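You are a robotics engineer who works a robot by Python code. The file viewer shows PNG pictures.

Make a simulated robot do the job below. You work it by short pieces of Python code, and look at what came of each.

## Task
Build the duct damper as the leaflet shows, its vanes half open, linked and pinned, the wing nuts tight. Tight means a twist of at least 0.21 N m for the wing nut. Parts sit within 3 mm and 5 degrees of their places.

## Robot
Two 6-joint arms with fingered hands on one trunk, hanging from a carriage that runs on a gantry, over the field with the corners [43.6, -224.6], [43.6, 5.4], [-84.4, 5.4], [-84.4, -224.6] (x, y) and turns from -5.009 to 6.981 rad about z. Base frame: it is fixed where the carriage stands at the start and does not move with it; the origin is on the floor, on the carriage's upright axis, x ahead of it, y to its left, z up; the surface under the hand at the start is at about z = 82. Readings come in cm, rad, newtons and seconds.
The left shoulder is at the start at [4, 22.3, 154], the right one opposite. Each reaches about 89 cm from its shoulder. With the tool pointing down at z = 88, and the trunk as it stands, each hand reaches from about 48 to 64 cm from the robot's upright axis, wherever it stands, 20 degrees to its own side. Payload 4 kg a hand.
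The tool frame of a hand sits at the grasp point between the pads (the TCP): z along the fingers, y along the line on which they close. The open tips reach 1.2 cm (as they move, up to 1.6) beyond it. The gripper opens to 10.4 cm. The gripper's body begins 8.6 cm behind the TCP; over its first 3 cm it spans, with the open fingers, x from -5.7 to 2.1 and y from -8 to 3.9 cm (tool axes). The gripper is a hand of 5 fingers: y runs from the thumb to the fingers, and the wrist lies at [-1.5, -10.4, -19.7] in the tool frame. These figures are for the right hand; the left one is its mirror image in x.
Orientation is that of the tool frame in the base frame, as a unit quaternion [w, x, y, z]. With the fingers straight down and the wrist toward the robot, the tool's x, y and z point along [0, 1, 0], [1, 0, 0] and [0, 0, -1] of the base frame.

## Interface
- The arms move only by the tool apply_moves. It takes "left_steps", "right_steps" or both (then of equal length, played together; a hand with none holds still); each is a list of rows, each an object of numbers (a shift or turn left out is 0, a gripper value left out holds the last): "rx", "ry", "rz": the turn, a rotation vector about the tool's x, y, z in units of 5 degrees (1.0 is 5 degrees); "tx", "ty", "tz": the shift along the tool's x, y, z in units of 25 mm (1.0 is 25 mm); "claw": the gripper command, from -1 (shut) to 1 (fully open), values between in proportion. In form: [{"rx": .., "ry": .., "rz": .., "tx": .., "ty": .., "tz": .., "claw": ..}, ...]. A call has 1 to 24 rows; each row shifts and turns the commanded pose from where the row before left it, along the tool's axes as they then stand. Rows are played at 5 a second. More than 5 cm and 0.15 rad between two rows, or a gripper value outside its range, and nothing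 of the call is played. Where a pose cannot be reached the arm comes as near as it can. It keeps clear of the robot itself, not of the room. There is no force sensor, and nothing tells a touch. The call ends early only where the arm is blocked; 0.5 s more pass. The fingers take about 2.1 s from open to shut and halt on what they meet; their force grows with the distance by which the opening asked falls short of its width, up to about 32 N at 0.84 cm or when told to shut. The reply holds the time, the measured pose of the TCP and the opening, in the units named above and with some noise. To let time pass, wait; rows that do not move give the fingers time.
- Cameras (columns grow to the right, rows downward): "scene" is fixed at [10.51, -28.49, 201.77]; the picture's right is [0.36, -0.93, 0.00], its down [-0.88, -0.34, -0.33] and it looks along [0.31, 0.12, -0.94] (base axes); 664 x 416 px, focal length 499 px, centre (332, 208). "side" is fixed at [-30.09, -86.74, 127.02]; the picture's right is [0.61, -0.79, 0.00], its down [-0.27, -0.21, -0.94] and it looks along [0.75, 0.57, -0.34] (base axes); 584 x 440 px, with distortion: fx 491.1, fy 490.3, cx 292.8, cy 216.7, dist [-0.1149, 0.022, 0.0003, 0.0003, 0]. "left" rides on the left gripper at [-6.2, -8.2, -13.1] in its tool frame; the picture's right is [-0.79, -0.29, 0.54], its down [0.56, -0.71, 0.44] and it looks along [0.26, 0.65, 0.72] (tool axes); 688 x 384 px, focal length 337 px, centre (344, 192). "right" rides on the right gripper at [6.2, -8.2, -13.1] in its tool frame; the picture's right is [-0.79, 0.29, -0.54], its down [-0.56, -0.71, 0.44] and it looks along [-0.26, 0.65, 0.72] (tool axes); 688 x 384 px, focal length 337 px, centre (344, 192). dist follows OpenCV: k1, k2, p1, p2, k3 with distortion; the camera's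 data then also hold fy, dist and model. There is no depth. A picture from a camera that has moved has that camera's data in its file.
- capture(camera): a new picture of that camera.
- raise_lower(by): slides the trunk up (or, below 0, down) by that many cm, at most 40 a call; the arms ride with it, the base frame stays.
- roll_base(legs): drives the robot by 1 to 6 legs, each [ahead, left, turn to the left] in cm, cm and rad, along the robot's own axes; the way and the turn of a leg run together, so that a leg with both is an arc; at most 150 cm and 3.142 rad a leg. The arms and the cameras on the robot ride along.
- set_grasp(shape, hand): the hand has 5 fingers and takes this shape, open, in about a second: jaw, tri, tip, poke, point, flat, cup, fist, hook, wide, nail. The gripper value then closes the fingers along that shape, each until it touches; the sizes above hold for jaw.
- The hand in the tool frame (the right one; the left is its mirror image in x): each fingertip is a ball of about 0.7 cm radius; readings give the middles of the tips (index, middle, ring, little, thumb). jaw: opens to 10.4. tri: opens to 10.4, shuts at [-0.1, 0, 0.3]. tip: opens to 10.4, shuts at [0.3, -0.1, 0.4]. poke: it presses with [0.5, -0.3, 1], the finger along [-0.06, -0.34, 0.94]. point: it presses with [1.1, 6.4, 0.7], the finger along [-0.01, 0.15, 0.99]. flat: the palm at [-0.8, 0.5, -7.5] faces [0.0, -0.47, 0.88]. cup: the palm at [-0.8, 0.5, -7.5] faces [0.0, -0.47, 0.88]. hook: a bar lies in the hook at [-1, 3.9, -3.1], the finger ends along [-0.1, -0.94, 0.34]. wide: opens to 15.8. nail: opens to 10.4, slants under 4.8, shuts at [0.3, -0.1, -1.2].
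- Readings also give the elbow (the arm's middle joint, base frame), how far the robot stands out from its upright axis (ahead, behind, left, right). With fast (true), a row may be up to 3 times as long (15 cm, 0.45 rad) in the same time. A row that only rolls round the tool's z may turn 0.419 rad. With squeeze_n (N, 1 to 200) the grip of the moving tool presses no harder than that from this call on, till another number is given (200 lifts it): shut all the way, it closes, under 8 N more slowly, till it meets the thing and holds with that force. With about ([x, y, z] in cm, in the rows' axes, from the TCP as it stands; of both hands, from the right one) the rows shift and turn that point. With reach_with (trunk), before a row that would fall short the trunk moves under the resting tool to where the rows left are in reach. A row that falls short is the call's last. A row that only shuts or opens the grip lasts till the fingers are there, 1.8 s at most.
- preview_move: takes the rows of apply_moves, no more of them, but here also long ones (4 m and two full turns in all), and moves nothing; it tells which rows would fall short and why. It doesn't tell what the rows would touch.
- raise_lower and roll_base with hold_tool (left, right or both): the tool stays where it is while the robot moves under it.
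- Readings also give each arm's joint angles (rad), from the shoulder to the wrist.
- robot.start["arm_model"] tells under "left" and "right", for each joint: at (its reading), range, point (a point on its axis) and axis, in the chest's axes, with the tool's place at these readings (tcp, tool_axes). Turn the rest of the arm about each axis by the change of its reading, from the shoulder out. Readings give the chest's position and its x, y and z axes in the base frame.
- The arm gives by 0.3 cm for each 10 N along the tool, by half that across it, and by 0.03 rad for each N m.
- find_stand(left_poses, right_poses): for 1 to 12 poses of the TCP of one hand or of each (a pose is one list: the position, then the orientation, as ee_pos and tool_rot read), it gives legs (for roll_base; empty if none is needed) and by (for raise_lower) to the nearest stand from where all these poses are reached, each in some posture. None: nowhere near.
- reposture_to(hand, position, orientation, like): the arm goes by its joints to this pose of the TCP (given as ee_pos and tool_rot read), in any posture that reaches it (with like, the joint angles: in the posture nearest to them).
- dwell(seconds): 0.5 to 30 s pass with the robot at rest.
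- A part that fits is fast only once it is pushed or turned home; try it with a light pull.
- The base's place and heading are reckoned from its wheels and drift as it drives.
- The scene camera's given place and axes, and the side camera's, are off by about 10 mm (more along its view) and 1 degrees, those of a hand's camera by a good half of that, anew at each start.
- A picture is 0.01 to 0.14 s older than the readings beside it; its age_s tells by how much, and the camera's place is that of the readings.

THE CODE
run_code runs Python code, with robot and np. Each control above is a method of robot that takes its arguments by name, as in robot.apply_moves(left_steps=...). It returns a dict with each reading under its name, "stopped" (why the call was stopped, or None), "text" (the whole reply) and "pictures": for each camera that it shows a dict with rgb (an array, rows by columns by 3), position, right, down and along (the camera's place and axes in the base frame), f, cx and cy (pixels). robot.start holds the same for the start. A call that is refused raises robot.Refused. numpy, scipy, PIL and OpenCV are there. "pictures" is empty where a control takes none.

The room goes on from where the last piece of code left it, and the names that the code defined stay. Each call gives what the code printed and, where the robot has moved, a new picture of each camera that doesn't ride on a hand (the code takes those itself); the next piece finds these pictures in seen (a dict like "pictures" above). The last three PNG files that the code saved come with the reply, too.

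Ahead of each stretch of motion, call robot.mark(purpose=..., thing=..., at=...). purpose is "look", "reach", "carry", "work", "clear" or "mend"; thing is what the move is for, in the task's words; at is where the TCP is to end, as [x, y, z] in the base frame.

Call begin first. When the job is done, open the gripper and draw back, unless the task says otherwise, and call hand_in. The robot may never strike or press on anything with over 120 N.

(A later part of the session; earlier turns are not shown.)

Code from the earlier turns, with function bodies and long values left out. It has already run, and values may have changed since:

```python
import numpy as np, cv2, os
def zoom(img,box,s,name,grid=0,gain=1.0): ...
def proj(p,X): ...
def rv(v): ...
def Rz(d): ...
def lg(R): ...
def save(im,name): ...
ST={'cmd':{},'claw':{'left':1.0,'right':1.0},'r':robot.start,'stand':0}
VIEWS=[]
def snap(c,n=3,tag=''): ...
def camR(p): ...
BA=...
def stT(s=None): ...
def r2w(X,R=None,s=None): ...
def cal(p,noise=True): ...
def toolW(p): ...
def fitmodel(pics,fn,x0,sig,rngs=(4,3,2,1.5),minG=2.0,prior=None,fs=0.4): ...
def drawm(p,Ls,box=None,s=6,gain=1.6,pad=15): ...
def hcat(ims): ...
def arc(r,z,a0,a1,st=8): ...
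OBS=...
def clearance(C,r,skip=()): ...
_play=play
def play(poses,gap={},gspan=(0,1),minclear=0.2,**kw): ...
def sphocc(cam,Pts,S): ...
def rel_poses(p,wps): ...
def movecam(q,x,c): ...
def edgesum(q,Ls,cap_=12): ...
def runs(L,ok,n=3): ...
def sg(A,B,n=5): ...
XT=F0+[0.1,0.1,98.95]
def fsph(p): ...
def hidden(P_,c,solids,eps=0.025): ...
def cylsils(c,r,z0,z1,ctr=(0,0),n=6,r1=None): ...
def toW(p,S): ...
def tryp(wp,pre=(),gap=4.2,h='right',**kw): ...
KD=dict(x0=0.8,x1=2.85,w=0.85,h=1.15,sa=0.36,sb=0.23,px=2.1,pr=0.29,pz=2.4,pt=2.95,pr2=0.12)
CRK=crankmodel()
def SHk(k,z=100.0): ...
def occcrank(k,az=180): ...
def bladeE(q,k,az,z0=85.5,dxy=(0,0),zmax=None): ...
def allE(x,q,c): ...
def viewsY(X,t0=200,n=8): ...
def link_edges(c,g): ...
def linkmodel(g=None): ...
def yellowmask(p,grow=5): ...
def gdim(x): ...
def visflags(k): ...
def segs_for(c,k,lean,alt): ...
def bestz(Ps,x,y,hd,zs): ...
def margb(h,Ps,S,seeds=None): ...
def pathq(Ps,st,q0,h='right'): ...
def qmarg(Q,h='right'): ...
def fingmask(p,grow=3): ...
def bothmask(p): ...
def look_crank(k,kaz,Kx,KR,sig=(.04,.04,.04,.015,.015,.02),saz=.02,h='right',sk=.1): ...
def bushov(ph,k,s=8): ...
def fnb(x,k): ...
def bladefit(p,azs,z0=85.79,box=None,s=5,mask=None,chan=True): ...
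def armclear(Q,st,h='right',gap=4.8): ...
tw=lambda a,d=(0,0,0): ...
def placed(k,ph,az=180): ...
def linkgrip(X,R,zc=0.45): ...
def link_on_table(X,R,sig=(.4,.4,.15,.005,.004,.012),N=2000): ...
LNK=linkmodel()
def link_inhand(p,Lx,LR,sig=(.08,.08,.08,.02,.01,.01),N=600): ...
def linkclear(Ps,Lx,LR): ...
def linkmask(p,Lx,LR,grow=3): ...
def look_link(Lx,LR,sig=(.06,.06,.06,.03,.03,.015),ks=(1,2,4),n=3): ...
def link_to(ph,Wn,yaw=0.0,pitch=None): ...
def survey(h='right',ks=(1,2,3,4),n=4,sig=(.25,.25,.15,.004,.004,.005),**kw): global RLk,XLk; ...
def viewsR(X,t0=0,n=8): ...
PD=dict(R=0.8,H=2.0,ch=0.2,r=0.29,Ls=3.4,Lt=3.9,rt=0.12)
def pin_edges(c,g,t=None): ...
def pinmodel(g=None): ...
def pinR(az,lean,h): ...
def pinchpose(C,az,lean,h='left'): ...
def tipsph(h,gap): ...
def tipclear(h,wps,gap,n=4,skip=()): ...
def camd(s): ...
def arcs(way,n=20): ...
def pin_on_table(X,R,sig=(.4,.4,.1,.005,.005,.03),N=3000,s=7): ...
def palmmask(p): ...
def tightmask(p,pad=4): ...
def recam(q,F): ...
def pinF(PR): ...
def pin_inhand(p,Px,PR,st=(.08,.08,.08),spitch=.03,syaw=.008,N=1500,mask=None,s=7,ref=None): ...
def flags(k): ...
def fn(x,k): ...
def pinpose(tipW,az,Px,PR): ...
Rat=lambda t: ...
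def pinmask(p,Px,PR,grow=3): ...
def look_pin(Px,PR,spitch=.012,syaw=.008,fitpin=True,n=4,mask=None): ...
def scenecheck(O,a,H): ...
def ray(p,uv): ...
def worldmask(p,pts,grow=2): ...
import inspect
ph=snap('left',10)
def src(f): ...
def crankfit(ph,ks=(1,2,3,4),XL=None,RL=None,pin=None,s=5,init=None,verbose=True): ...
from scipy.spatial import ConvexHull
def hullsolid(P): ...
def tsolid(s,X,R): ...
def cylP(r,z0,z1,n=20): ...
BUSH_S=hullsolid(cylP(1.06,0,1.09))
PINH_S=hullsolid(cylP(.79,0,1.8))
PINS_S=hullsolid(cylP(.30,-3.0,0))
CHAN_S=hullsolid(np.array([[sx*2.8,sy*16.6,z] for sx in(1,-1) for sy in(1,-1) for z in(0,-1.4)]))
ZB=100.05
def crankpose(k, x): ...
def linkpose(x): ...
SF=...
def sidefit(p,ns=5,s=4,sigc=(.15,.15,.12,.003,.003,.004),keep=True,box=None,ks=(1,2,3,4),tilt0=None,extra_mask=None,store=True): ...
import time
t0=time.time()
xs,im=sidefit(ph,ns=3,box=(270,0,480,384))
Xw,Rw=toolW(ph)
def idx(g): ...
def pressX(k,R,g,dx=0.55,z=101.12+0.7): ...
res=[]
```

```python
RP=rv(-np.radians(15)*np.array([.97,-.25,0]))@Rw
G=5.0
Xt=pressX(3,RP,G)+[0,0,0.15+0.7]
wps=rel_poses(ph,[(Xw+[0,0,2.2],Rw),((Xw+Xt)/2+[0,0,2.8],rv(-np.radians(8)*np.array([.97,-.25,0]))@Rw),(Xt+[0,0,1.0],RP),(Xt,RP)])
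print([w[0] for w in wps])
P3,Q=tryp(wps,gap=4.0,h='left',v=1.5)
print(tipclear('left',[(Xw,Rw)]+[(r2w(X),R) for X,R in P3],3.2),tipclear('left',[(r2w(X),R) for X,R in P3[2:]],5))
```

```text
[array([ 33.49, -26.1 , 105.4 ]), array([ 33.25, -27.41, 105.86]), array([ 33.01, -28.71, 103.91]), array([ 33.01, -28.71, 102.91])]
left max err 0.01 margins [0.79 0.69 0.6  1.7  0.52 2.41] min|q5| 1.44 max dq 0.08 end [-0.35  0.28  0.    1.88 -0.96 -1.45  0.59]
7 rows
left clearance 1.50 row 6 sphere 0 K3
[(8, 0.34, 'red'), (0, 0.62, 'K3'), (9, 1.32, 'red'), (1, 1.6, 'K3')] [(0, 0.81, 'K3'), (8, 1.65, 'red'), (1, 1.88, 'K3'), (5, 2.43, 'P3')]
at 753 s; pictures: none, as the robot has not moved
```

```python
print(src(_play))
robot.mark(purpose='mend',thing='crank',at=[float(v) for v in wps[-1][0]-[0,0,0.9]])
r=play({'left':P3},gap={'left':G},gspan=(0,0.6),minclear=-5)
pa=snap('left',6)
xs,im=sidefit(pa,ns=2);save(im,'a.png')
def tipW(p): Xw,Rw=toolW(p);return Xw+Rw@p['tips'][0]
print('index tip rel. shaft 3, crank top',tipW(pa)-SHk(3,101.12),pa['tips'][0],toolW(pa)[0]-r2w(ST['cmd']['left'][0]))
```

```text
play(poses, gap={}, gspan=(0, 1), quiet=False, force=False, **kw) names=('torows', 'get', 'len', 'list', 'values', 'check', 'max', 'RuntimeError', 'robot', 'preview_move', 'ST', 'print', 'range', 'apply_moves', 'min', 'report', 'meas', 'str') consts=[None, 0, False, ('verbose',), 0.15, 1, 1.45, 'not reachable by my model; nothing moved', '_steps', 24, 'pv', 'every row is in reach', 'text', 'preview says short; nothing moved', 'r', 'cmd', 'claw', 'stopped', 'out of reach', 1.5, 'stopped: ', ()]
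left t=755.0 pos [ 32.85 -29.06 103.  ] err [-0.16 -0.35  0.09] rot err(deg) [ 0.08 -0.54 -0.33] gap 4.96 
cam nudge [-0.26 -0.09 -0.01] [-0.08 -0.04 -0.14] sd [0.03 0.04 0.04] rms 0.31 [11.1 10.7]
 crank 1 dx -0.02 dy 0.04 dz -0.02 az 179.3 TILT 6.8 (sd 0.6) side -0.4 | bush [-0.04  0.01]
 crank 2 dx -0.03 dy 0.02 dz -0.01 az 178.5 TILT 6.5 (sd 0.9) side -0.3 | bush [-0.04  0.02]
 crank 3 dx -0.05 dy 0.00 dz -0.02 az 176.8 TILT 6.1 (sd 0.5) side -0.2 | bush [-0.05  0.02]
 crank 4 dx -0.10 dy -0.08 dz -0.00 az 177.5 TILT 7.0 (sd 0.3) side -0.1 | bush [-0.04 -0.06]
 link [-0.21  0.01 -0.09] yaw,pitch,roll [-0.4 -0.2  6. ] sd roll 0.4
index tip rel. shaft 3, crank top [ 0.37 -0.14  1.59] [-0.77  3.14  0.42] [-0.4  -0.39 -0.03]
at 755 s; pictures: scene, side, a.png
```

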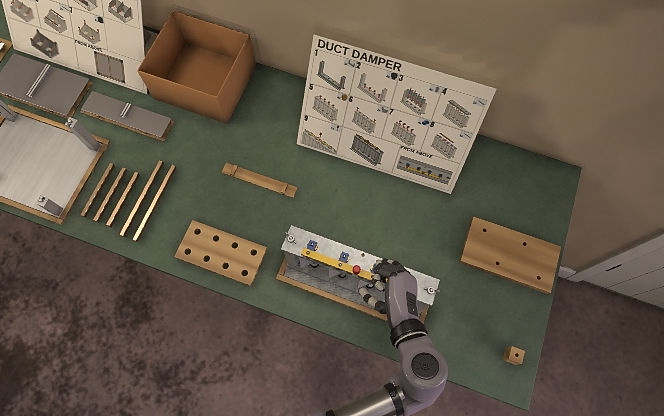

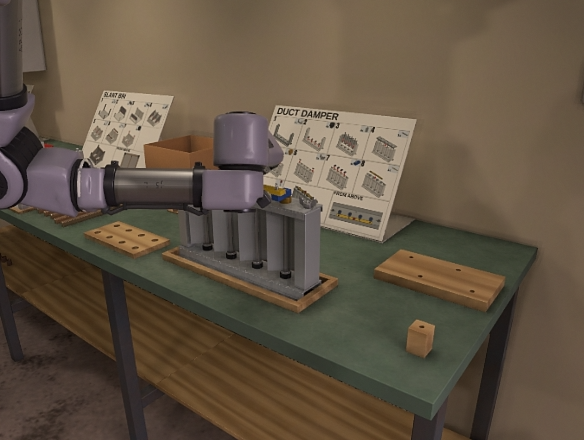

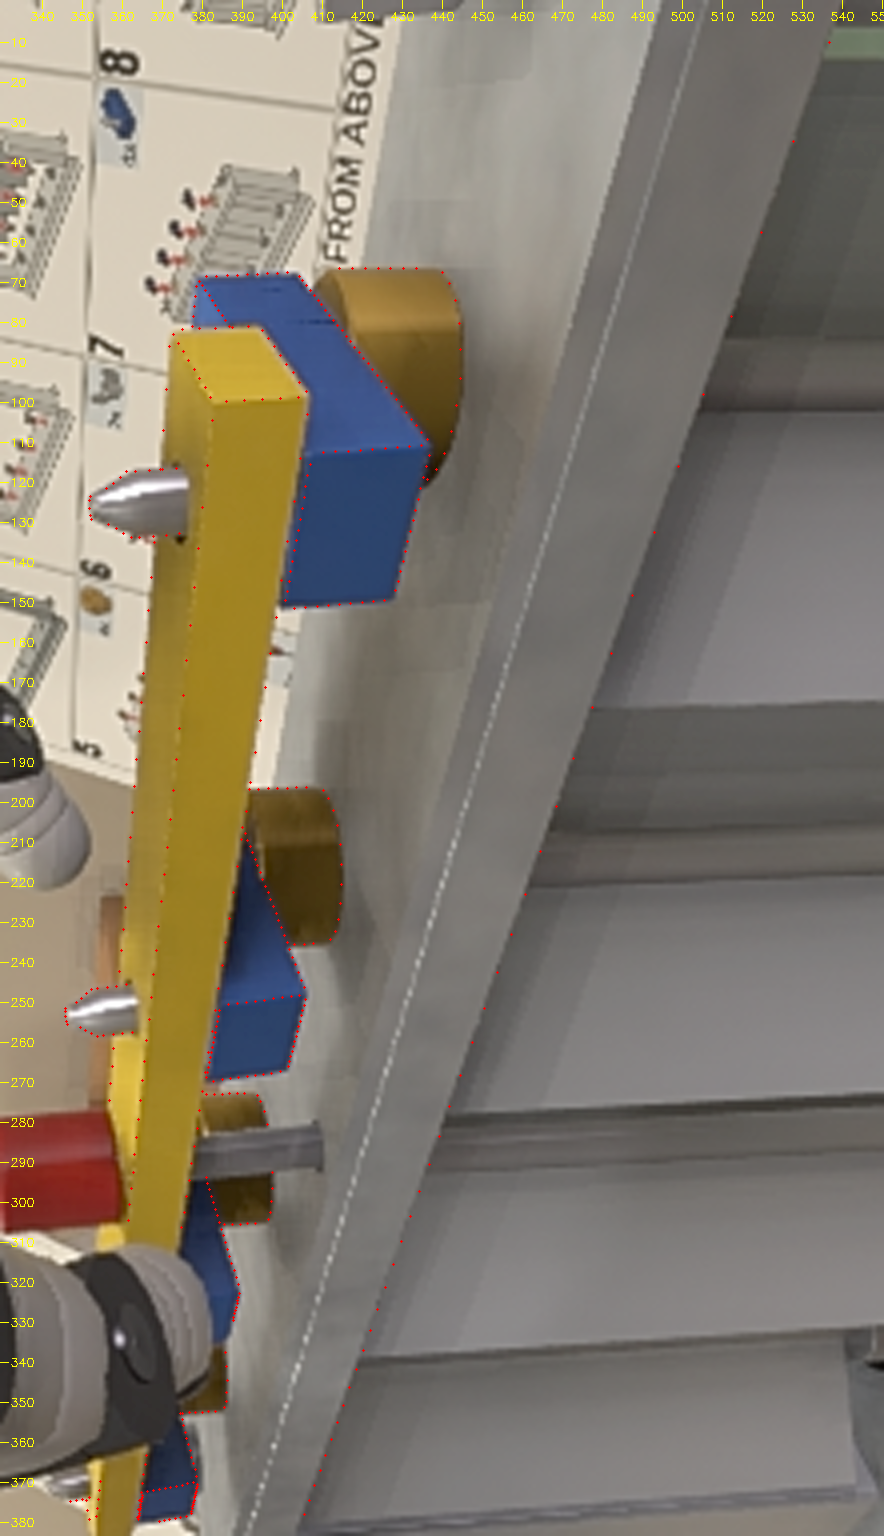

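```python
s_=inspect.getsource(sidefit).replace("add('C',[sg([-2.8,-16.3,-1.4],[-2.8,16.3,-1.4],50)],XT,I)","add('C',[sg([-CHW,-16.3,-CHH],[-CHW,16.3,-CHH],50)]+([sg([-CHW,-16.3,0],[-CHW,16.3,0],50)] if c2[2]>101 else []),XT,I)")
exec(s_,globals());CHW,CHH=2.8,1.3
SFSRC=s_
xs,im=sidefit(pa,ns=1);save(im,'a.png')
xs,im=sidefit(pa,ns=1);save(im,'a.png')
print('index tip rel. shaft 3, crank top',tipW(pa)-SHk(3,101.12),pa['tips'][0],toolW(pa)[0]-r2w(ST['cmd']['left'][0]))
```

```text
cam nudge [0.14 0.   0.03] [-0.03  0.07  0.15] sd [0.03 0.04 0.03] rms 0.28 [10.8]
 crank 1 dx 0.02 dy 0.04 dz -0.02 az 179.5 TILT 6.8 (sd 0.8) side -0.4 | bush [ 0. -0.]
 crank 2 dx -0.01 dy 0.02 dz -0.01 az 179.0 TILT 5.7 (sd 0.9) side -0.4 | bush [0.01 0.01]
 crank 3 dx 0.02 dy -0.01 dz -0.02 az 177.0 TILT 5.6 (sd 0.4) side -0.4 | bush [0.01 0.01]
 crank 4 dx -0.00 dy -0.05 dz 0.01 az 177.8 TILT 6.8 (sd 0.3) side -0.2 | bush [ 0.01 -0.04]
 link [-0.15  0.03 -0.08] yaw,pitch,roll [-0.2 -0.2  5.9] sd roll 0.4
cam nudge [ 0.02 -0.01  0.01] [0.02 0.07 0.04] sd [0.03 0.04 0.03] rms 0.28 [10.9]
 crank 1 dx 0.01 dy 0.04 dz -0.02 az 179.7 TILT 6.6 (sd 0.7) side -0.5 | bush [-0. -0.]
 crank 2 dx -0.01 dy 0.02 dz -0.01 az 179.0 TILT 5.6 (sd 0.9) side -0.4 | bush [0.   0.01]
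 crank 3 dx 0.01 dy -0.01 dz -0.02 az 177.0 TILT 5.5 (sd 0.4) side -0.4 | bush [0.01 0.01]
 crank 4 dx -0.00 dy -0.05 dz 0.01 az 177.8 TILT 6.7 (sd 0.3) side -0.2 | bush [ 0.01 -0.04]
 link [-0.14  0.03 -0.08] yaw,pitch,roll [-0.2 -0.2  5.7] sd roll 0.4
index tip rel. shaft 3, crank top [ 0.47 -0.1   1.6 ] [-0.77  3.14  0.42] [-0.29 -0.37 -0.02]
at 755 s; pictures: a.png
```

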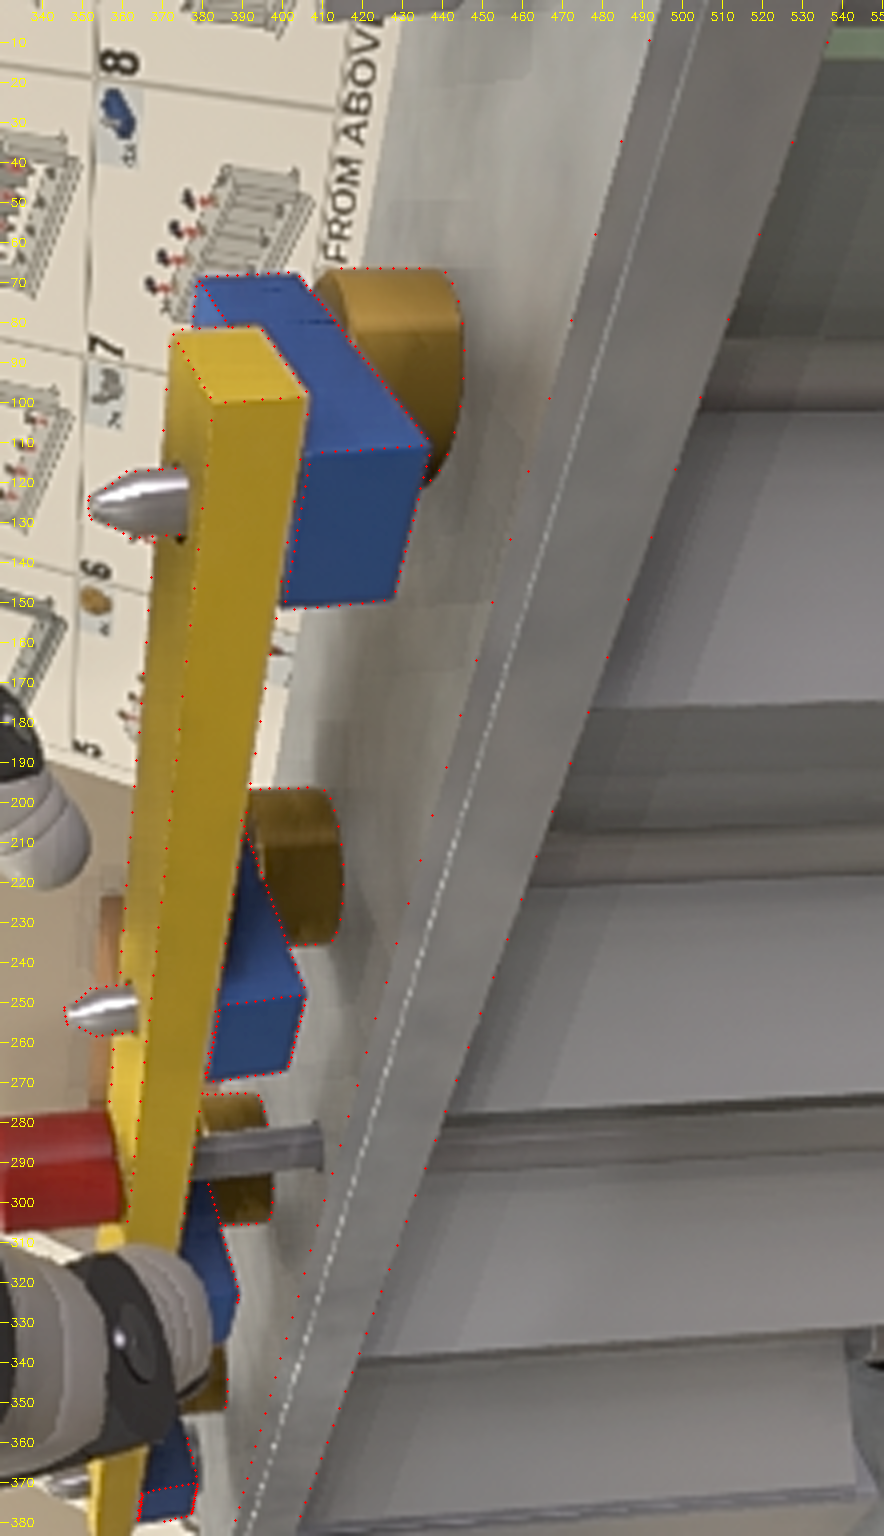

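```python
X,R=ST['cmd']['left']
d=np.array([0.70,0.0,0.66])-(tipW(pa)-SHk(3,101.12));print(d)
r=play({'left':[(X+d*[1,1,0.45],R),(X+d*[1,1,0.8],R),(X+d,R)]},minclear=-5,squeeze_n=5)
pb=snap('left',6);BA['view'][pb['id']]=BA['view'][pa['id']].copy()
xs,im=sidefit(pb,ns=1,tilt0={3:0.04});xs,im=sidefit(pb,ns=1,tilt0={3:xs[21]},box=(320,50,450,384));save(im,'a.png')
print('index tip rel. shaft 3, crank top',tipW(pb)-SHk(3,101.12),pb['tips'][0],toolW(pb)[0]-r2w(ST['cmd']['left'][0]))
save(zoom(pb['rgb'],(320,170,440,310),8,None,10,1.2),'b.png')
```

```text
[ 0.23  0.1  -0.94]
left clearance 0.69 row 2 sphere 0 K3
left t=755.9 pos [ 33.04 -29.03 101.91] err [-0.2  -0.42 -0.07] rot err(deg) [ 0.08 -0.54 -0.33] gap 4.97 
cam nudge [0.14 0.07 0.03] [-0.05  0.04  0.05] sd [0.03 0.04 0.03] rms 0.29 [11.]
 crank 1 dx 0.03 dy 0.05 dz -0.01 az 179.5 TILT 5.4 (sd 1.0) side -0.4 | bush [0. 0.]
 crank 2 dx 0.01 dy 0.01 dz -0.01 az 179.7 TILT 4.7 (sd 0.9) side -0.4 | bush [0.01 0.01]
 crank 3 dx 0.03 dy 0.01 dz -0.01 az 177.4 TILT 4.7 (sd 0.4) side -0.2 | bush [-0.   -0.01]
 crank 4 dx -0.00 dy -0.05 dz 0.01 az 178.1 TILT 5.2 (sd 0.3) side -0.2 | bush [ 0.01 -0.04]
 link [-0.13  0.02 -0.06] yaw,pitch,roll [-0.2 -0.2  4.6] sd roll 0.4
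cam nudge [0.01 0.   0.01] [0.   0.05 0.01] sd [0.03 0.04 0.03] rms 0.29 [11.]
 crank 1 dx 0.03 dy 0.04 dz -0.01 az 179.9 TILT 5.0 (sd 0.8) side -0.4 | bush [-0.  0.]
 crank 2 dx 0.01 dy 0.02 dz -0.01 az 179.7 TILT 4.7 (sd 0.9) side -0.4 | bush [0.   0.01]
 crank 3 dx 0.04 dy 0.01 dz -0.01 az 177.3 TILT 4.7 (sd 0.4) side -0.2 | bush [-0.   -0.01]
 crank 4 dx 0.00 dy -0.05 dz 0.01 az 178.1 TILT 5.1 (sd 0.3) side -0.2 | bush [ 0.01 -0.03]
 link [-0.13  0.02 -0.06] yaw,pitch,roll [-0.2 -0.2  4.6] sd roll 0.4
index tip rel. shaft 3, crank top [0.82 0.04 0.64] [-0.77  3.14  0.42] [-0.17 -0.33 -0.03]
at 756 s; pictures: scene, side, a.png, b.png
```

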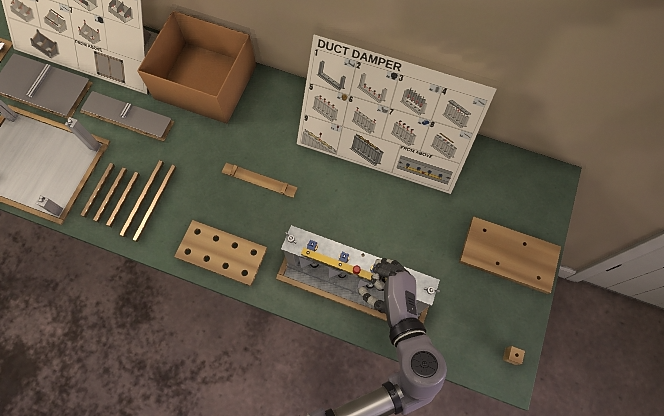

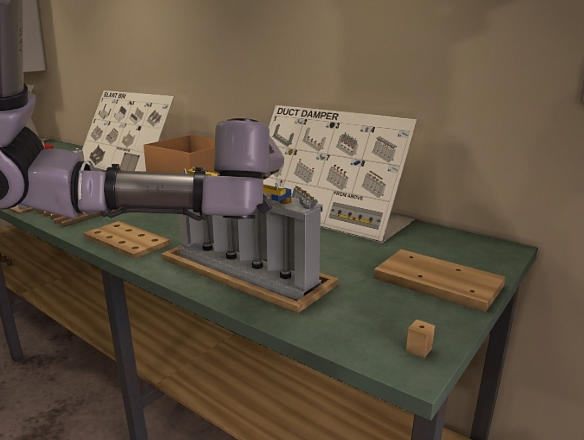

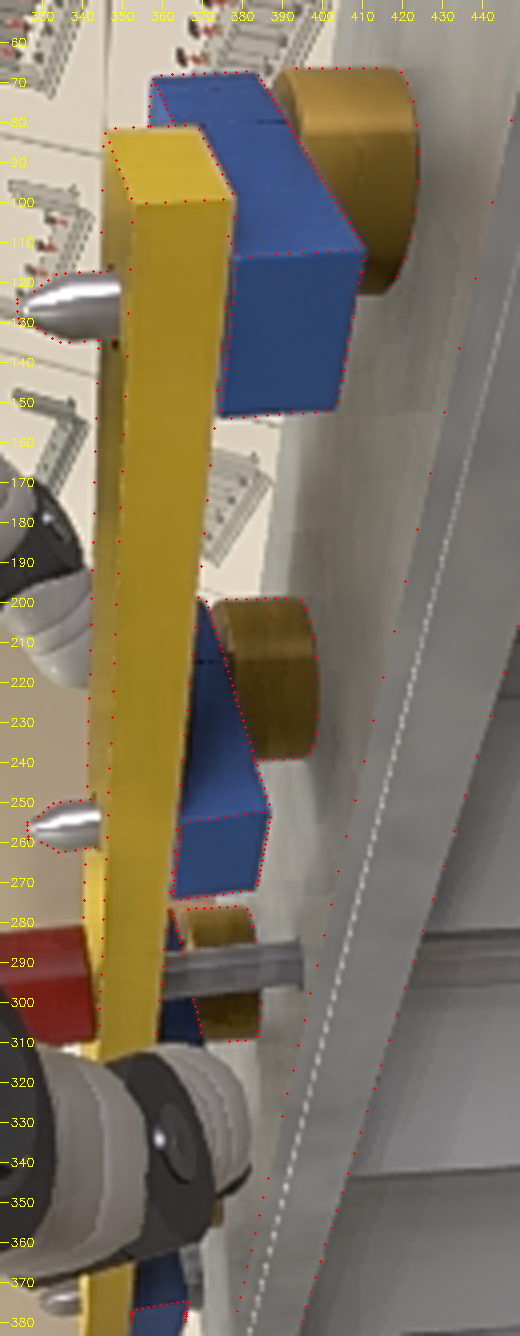

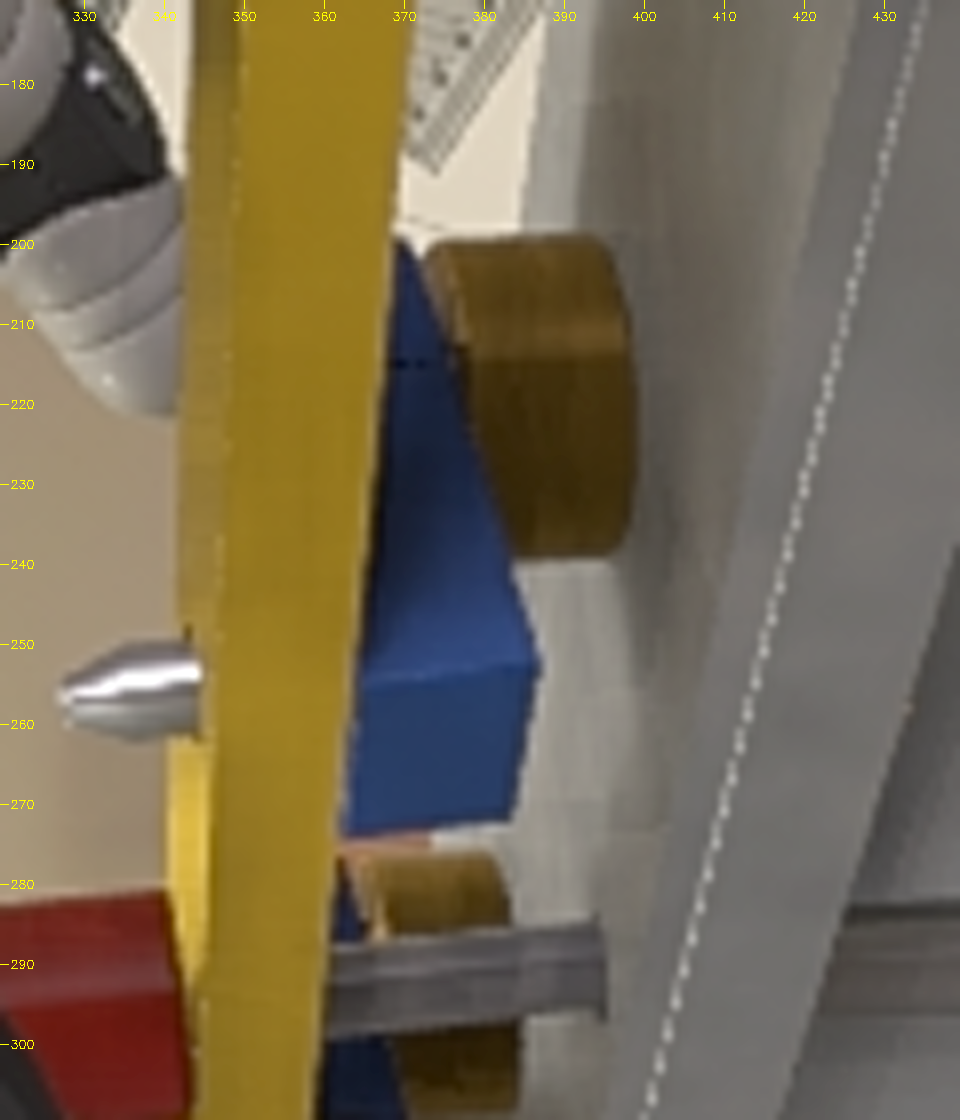

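```python
def circ(q,C,r,n=40):
    v=C-q['position'];v/=np.linalg.norm(v);e1=np.cross(v,[0,0,1]);e1/=np.linalg.norm(e1);e2=np.cross(e1,v);t=np.linspace(0,2*np.pi,n)
    return C+r*(np.outer(np.cos(t),e1)+np.outer(np.sin(t),e2))
q=cal(pa);C=tipW(pa)
save(drawm(q,[circ(q,C,0.7),C[None]+np.zeros((2,3))],(300,170,380,250),10,1.2),'a.png')
q=cal(pb);C=tipW(pb);Xk,Rk=crankpose(3,xs[18:24])
E=[L@Rk.T+Xk for L in CRK['edges'](Rk.T@(q['position']-Xk))]
save(drawm(q,[circ(q,C,0.7),C[None]+np.zeros((2,3))]+E,(310,175,400,280),10,1.2),'b.png')
```

```text
at 756 s; pictures: a.png, b.png
```

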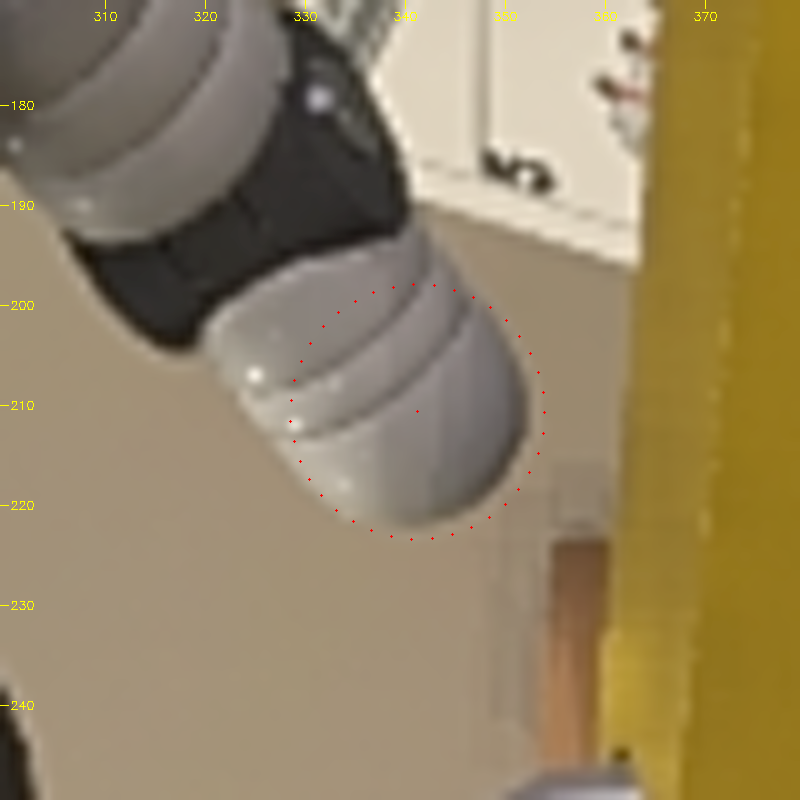

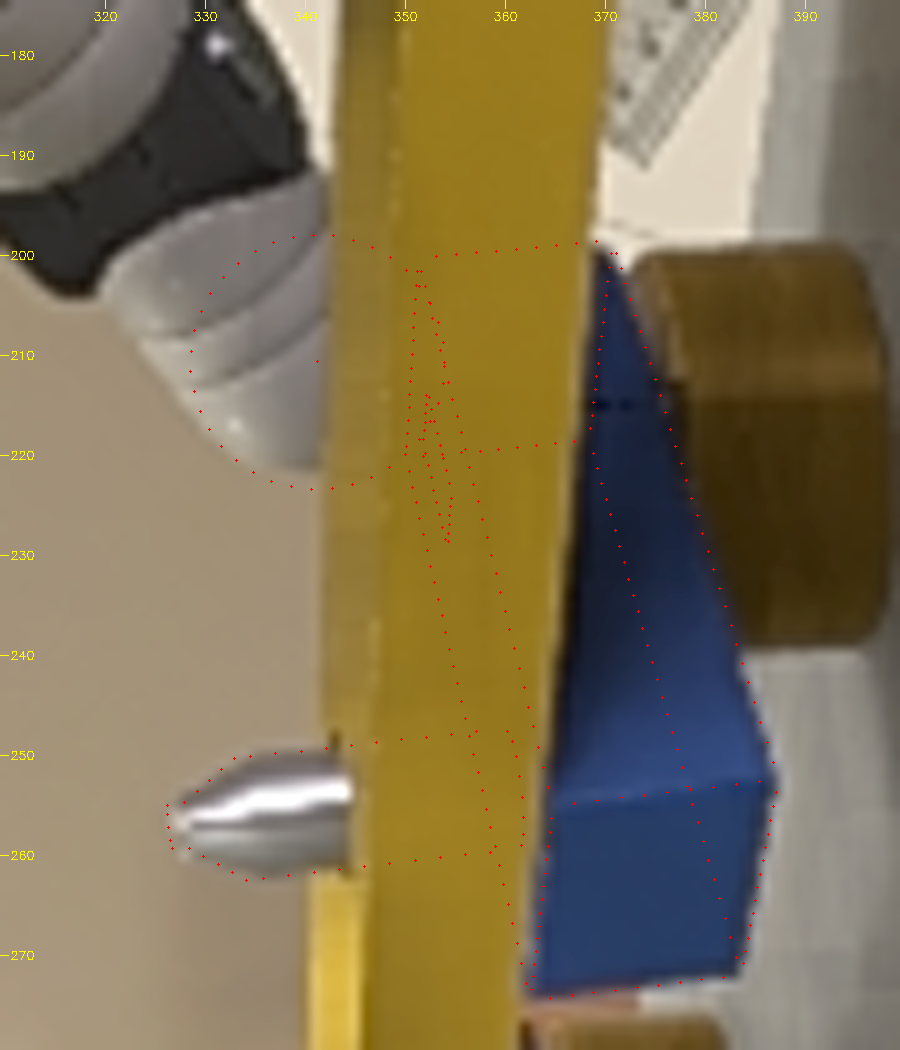

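```python
def step(d,k,prev,rows=1,t0=None,n=6):
    X,R=ST['cmd']['left'];d=np.array(d,float)
    if np.abs(d).max()>0: play({'left':[(X+d*(i+1)/rows,R) for i in range(rows)]},minclear=-5)
    p=snap('left',n);BA['view'][p['id']]=BA['view'][prev['id']].copy()
    xs,im=sidefit(p,ns=1,tilt0={k:0.045} if t0 is None else t0,box=(320,50,450,384));save(im,'a.png')
    print('index tip rel. shaft %d, crank top'%k,tipW(p)-SHk(k,101.12),p['tips'][0])
    save(hcat([zoom(v['rgb'],(320,170,420,310),8,None,10,1.2) for v in(prev,p)]),'b.png')
    return p,xs
pc,xs=step([-0.1,0,-0.17],3,pb)
```

```text
left clearance 0.51 row 0 sphere 0 K3
left t=756.6 pos [ 33.04 -28.91 101.7 ] err [-0.1  -0.3  -0.11] rot err(deg) [ 0.08 -0.68 -0.4 ] gap 5.06 
cam nudge [-0.23 -0.08 -0.08] [-0.15  0.06 -0.18] sd [0.05 0.04 0.04] rms 0.34 [7.6]
 crank 1 dx 0.03 dy 0.04 dz -0.01 az 179.5 TILT 5.7 (sd 0.9) side -0.3 | bush [-0.  0.]
 crank 2 dx 0.02 dy 0.00 dz -0.01 az 179.9 TILT 4.1 (sd 1.0) side -0.3 | bush [-0.02  0.01]
 crank 3 dx 0.01 dy 0.06 dz -0.00 az 177.5 TILT 0.1 (sd 0.4) side -0.4 | bush [-0.    0.03]
 crank 4 dx -0.05 dy -0.10 dz -0.03 az 178.0 TILT 7.9 (sd 0.4) side 0.1 | bush [ 0.01 -0.04]
 link [-0.15 -0.05 -0.12] yaw,pitch,roll [-0.2 -0.2 11.2] sd roll 0.7
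index tip rel. shaft 3, crank top [ 0.69 -0.04  0.48] [-0.86  3.16  0.37]
at 757 s; pictures: scene, side, a.png, b.png
```

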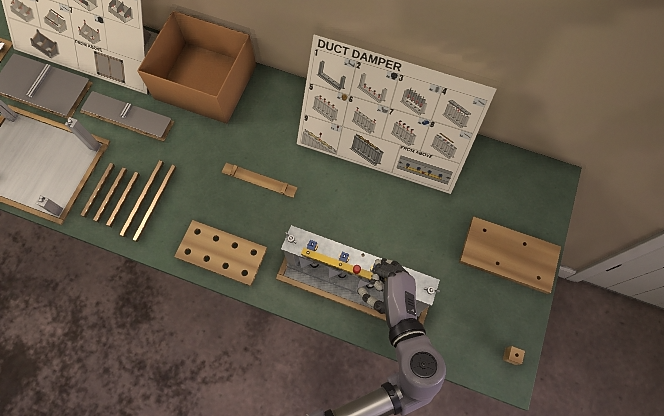

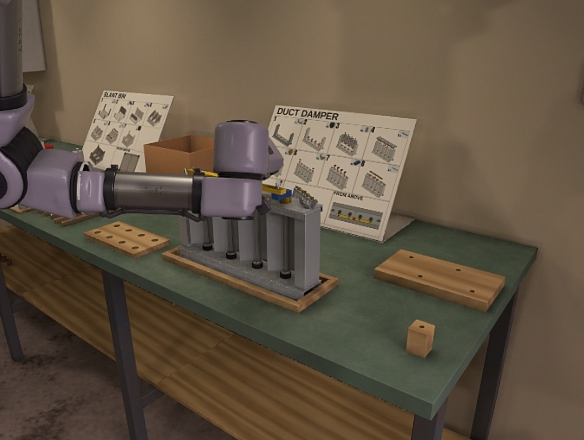

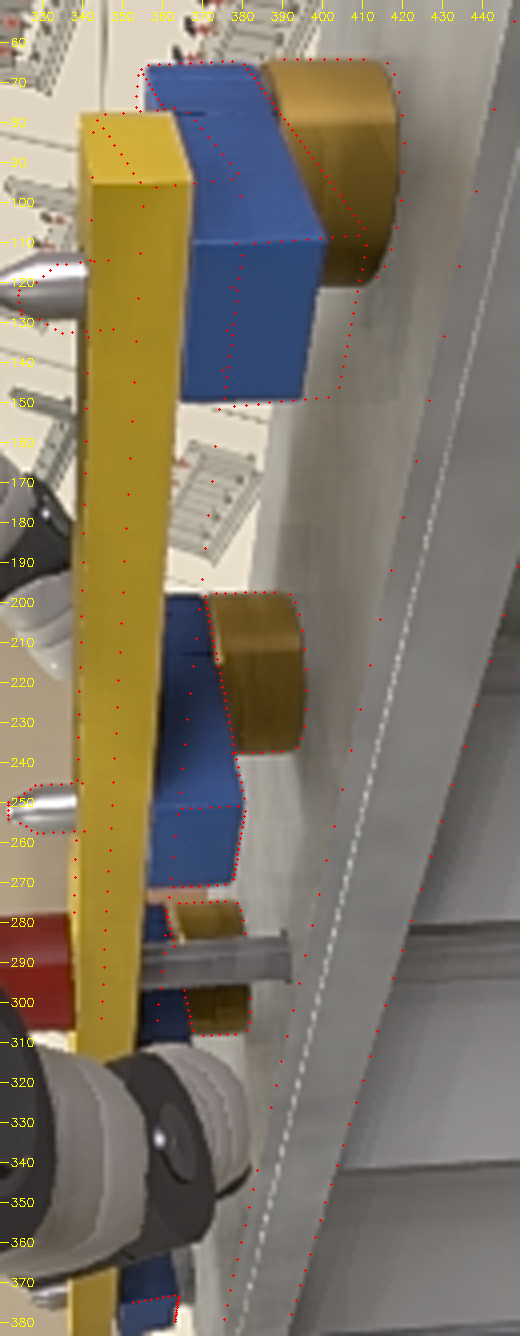

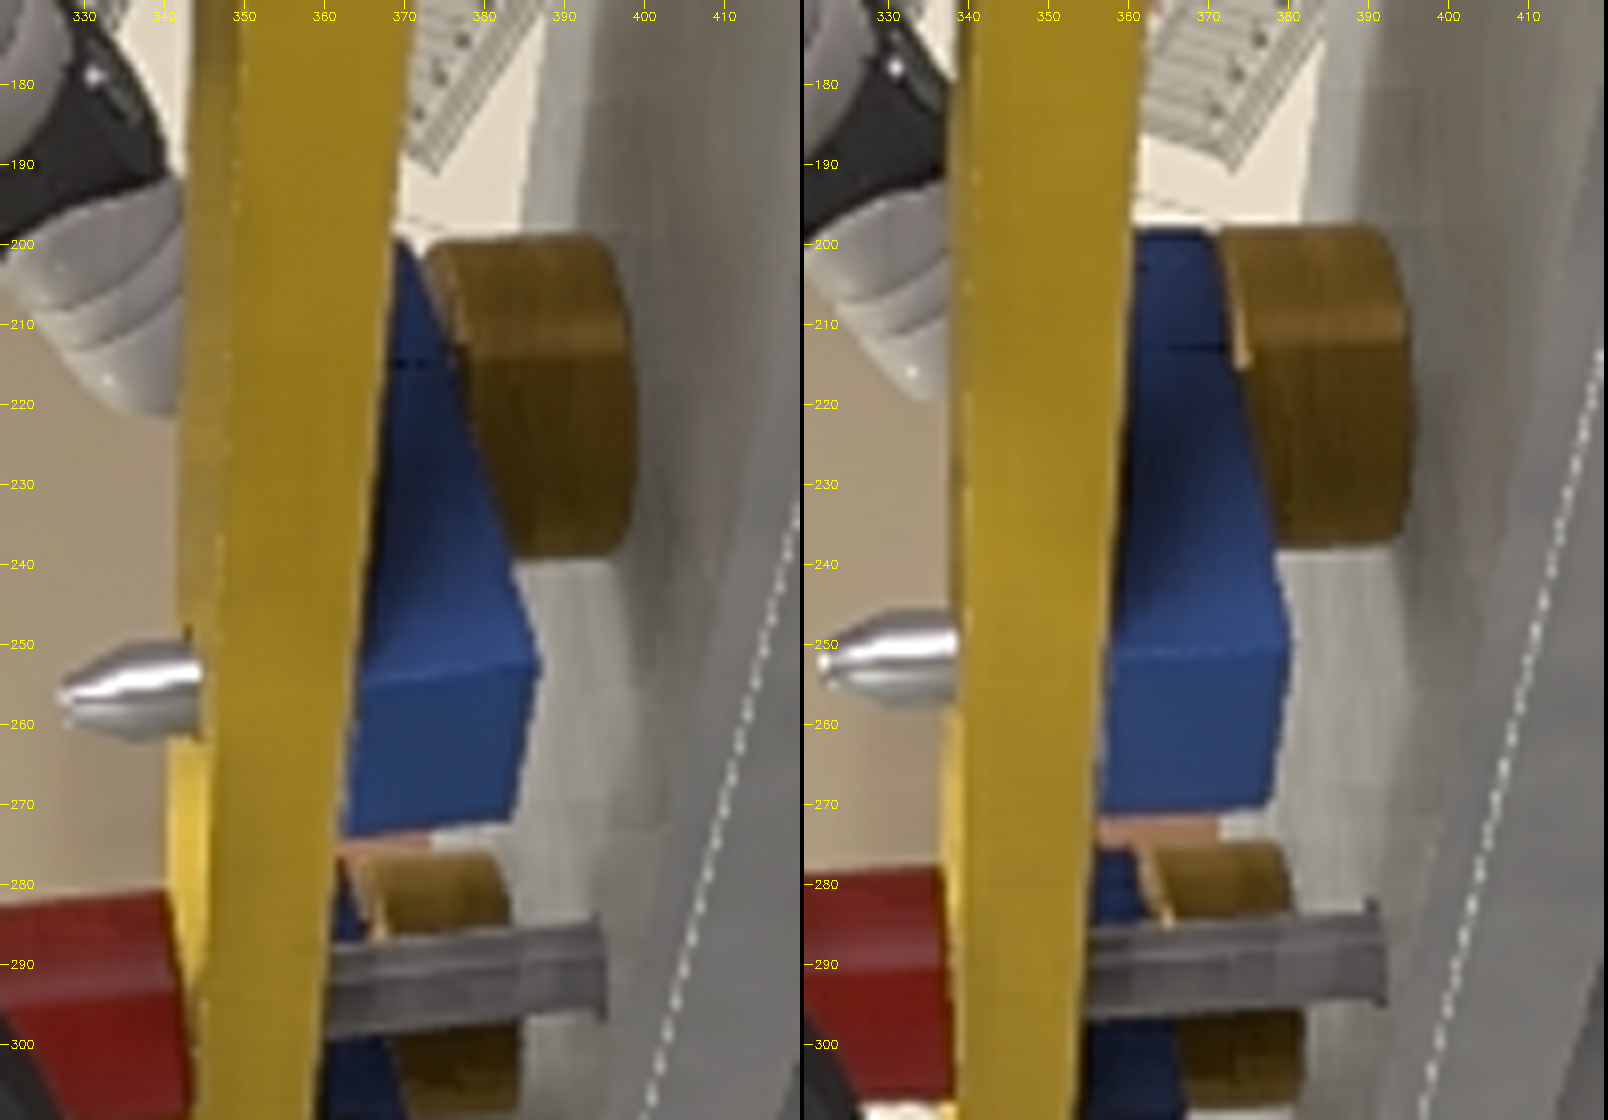

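```python
SFSRC=SFSRC.replace("            for k,t in tilt0.items(): x[6*k+3]=t","            for k,t in tilt0.items():\n                if k=='l': x[30:36]=t\n                else: x[6*k+3]=t")
exec(SFSRC,globals())
for k in(1,2,3,4): SF['k'][k][3]=0.05
SF['l']=np.array([-.06,0,-.04,0,0,.04])
BA['view'][pc['id']]=BA['view'][pb['id']].copy()
t0={1:.09,2:.04,3:0,4:0,'l':[-.03,0,0.0,0,0.004,0]}
xs,im=sidefit(pc,ns=2,tilt0=t0,box=(310,50,450,384));save(im,'a.png')
print('index tip',tipW(pc)-SHk(3,101.12))
```

```text
cam nudge [-0.22 -0.08 -0.1 ] [-0.13  0.04 -0.19] sd [0.04 0.04 0.04] rms 0.31 [9.3 5.3]
 crank 1 dx 0.02 dy 0.04 dz -0.01 az 180.0 TILT 5.0 (sd 0.8) side -0.4 | bush [ 0. -0.]
 crank 2 dx 0.00 dy 0.02 dz -0.01 az 179.8 TILT 3.4 (sd 0.9) side -0.4 | bush [-0.01  0.  ]
 crank 3 dx 0.01 dy 0.04 dz -0.00 az 177.5 TILT -0.0 (sd 0.2) side -0.3 | bush [0.   0.02]
 crank 4 dx -0.04 dy -0.08 dz -0.03 az 178.1 TILT 4.2 (sd 0.3) side 0.9 | bush [ 0.02 -0.04]
 link [-0.14  0.01  0.04] yaw,pitch,roll [ 0.1 -0.4  0. ] sd roll 0.4
index tip [ 0.69 -0.04  0.47]
at 757 s; pictures: a.png
```

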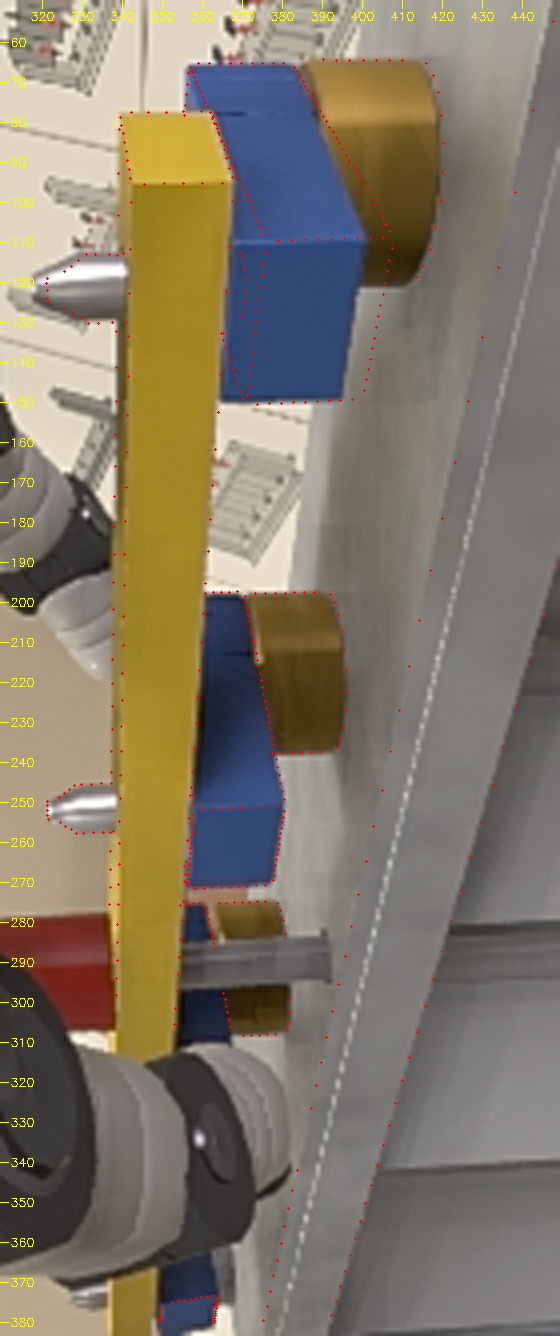

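```python
t0={1:.09,2:.04,3:0,4:-0.005,'l':[-.14,0,0.04,0,-0.007,0]}
pd_,xs=step([-0.32,0,0],3,pc,rows=2,t0=t0)
save(hcat([zoom(v['rgb'],(305,50,435,384),4,None,10,1.2) for v in(pb,pc,pd_)]),'c.png')
```

```text
left clearance 0.51 row 0 sphere 0 K3
left t=757.3 pos [ 32.81 -28.95 101.82] err [-0.01 -0.34  0.01] rot err(deg) [-0.07 -0.68 -0.42] gap 5.14 
cam nudge [0.12 0.05 0.12] [ 0.14 -0.02  0.06] sd [0.03 0.04 0.03] rms 0.30 [11.]
 crank 1 dx 0.04 dy 0.04 dz -0.01 az 179.6 TILT 5.0 (sd 1.1) side -0.4 | bush [0. 0.]
 crank 2 dx 0.01 dy 0.02 dz -0.01 az 179.8 TILT 5.1 (sd 0.8) side -0.5 | bush [ 0. -0.]
 crank 3 dx -0.03 dy 0.05 dz -0.02 az 177.6 TILT 1.5 (sd 0.3) side -0.2 | bush [-0.02  0.02]
 crank 4 dx 0.03 dy -0.06 dz 0.02 az 177.7 TILT 4.5 (sd 0.3) side -0.1 | bush [ 0.01 -0.06]
 link [-0.16  0.02 -0.  ] yaw,pitch,roll [-0.  -0.3  1.4] sd roll 0.3
index tip rel. shaft 3, crank top [ 0.51 -0.06  0.5 ] [-0.86  3.16  0.37]
at 757 s; pictures: scene, side, a.png, b.png, c.png
```

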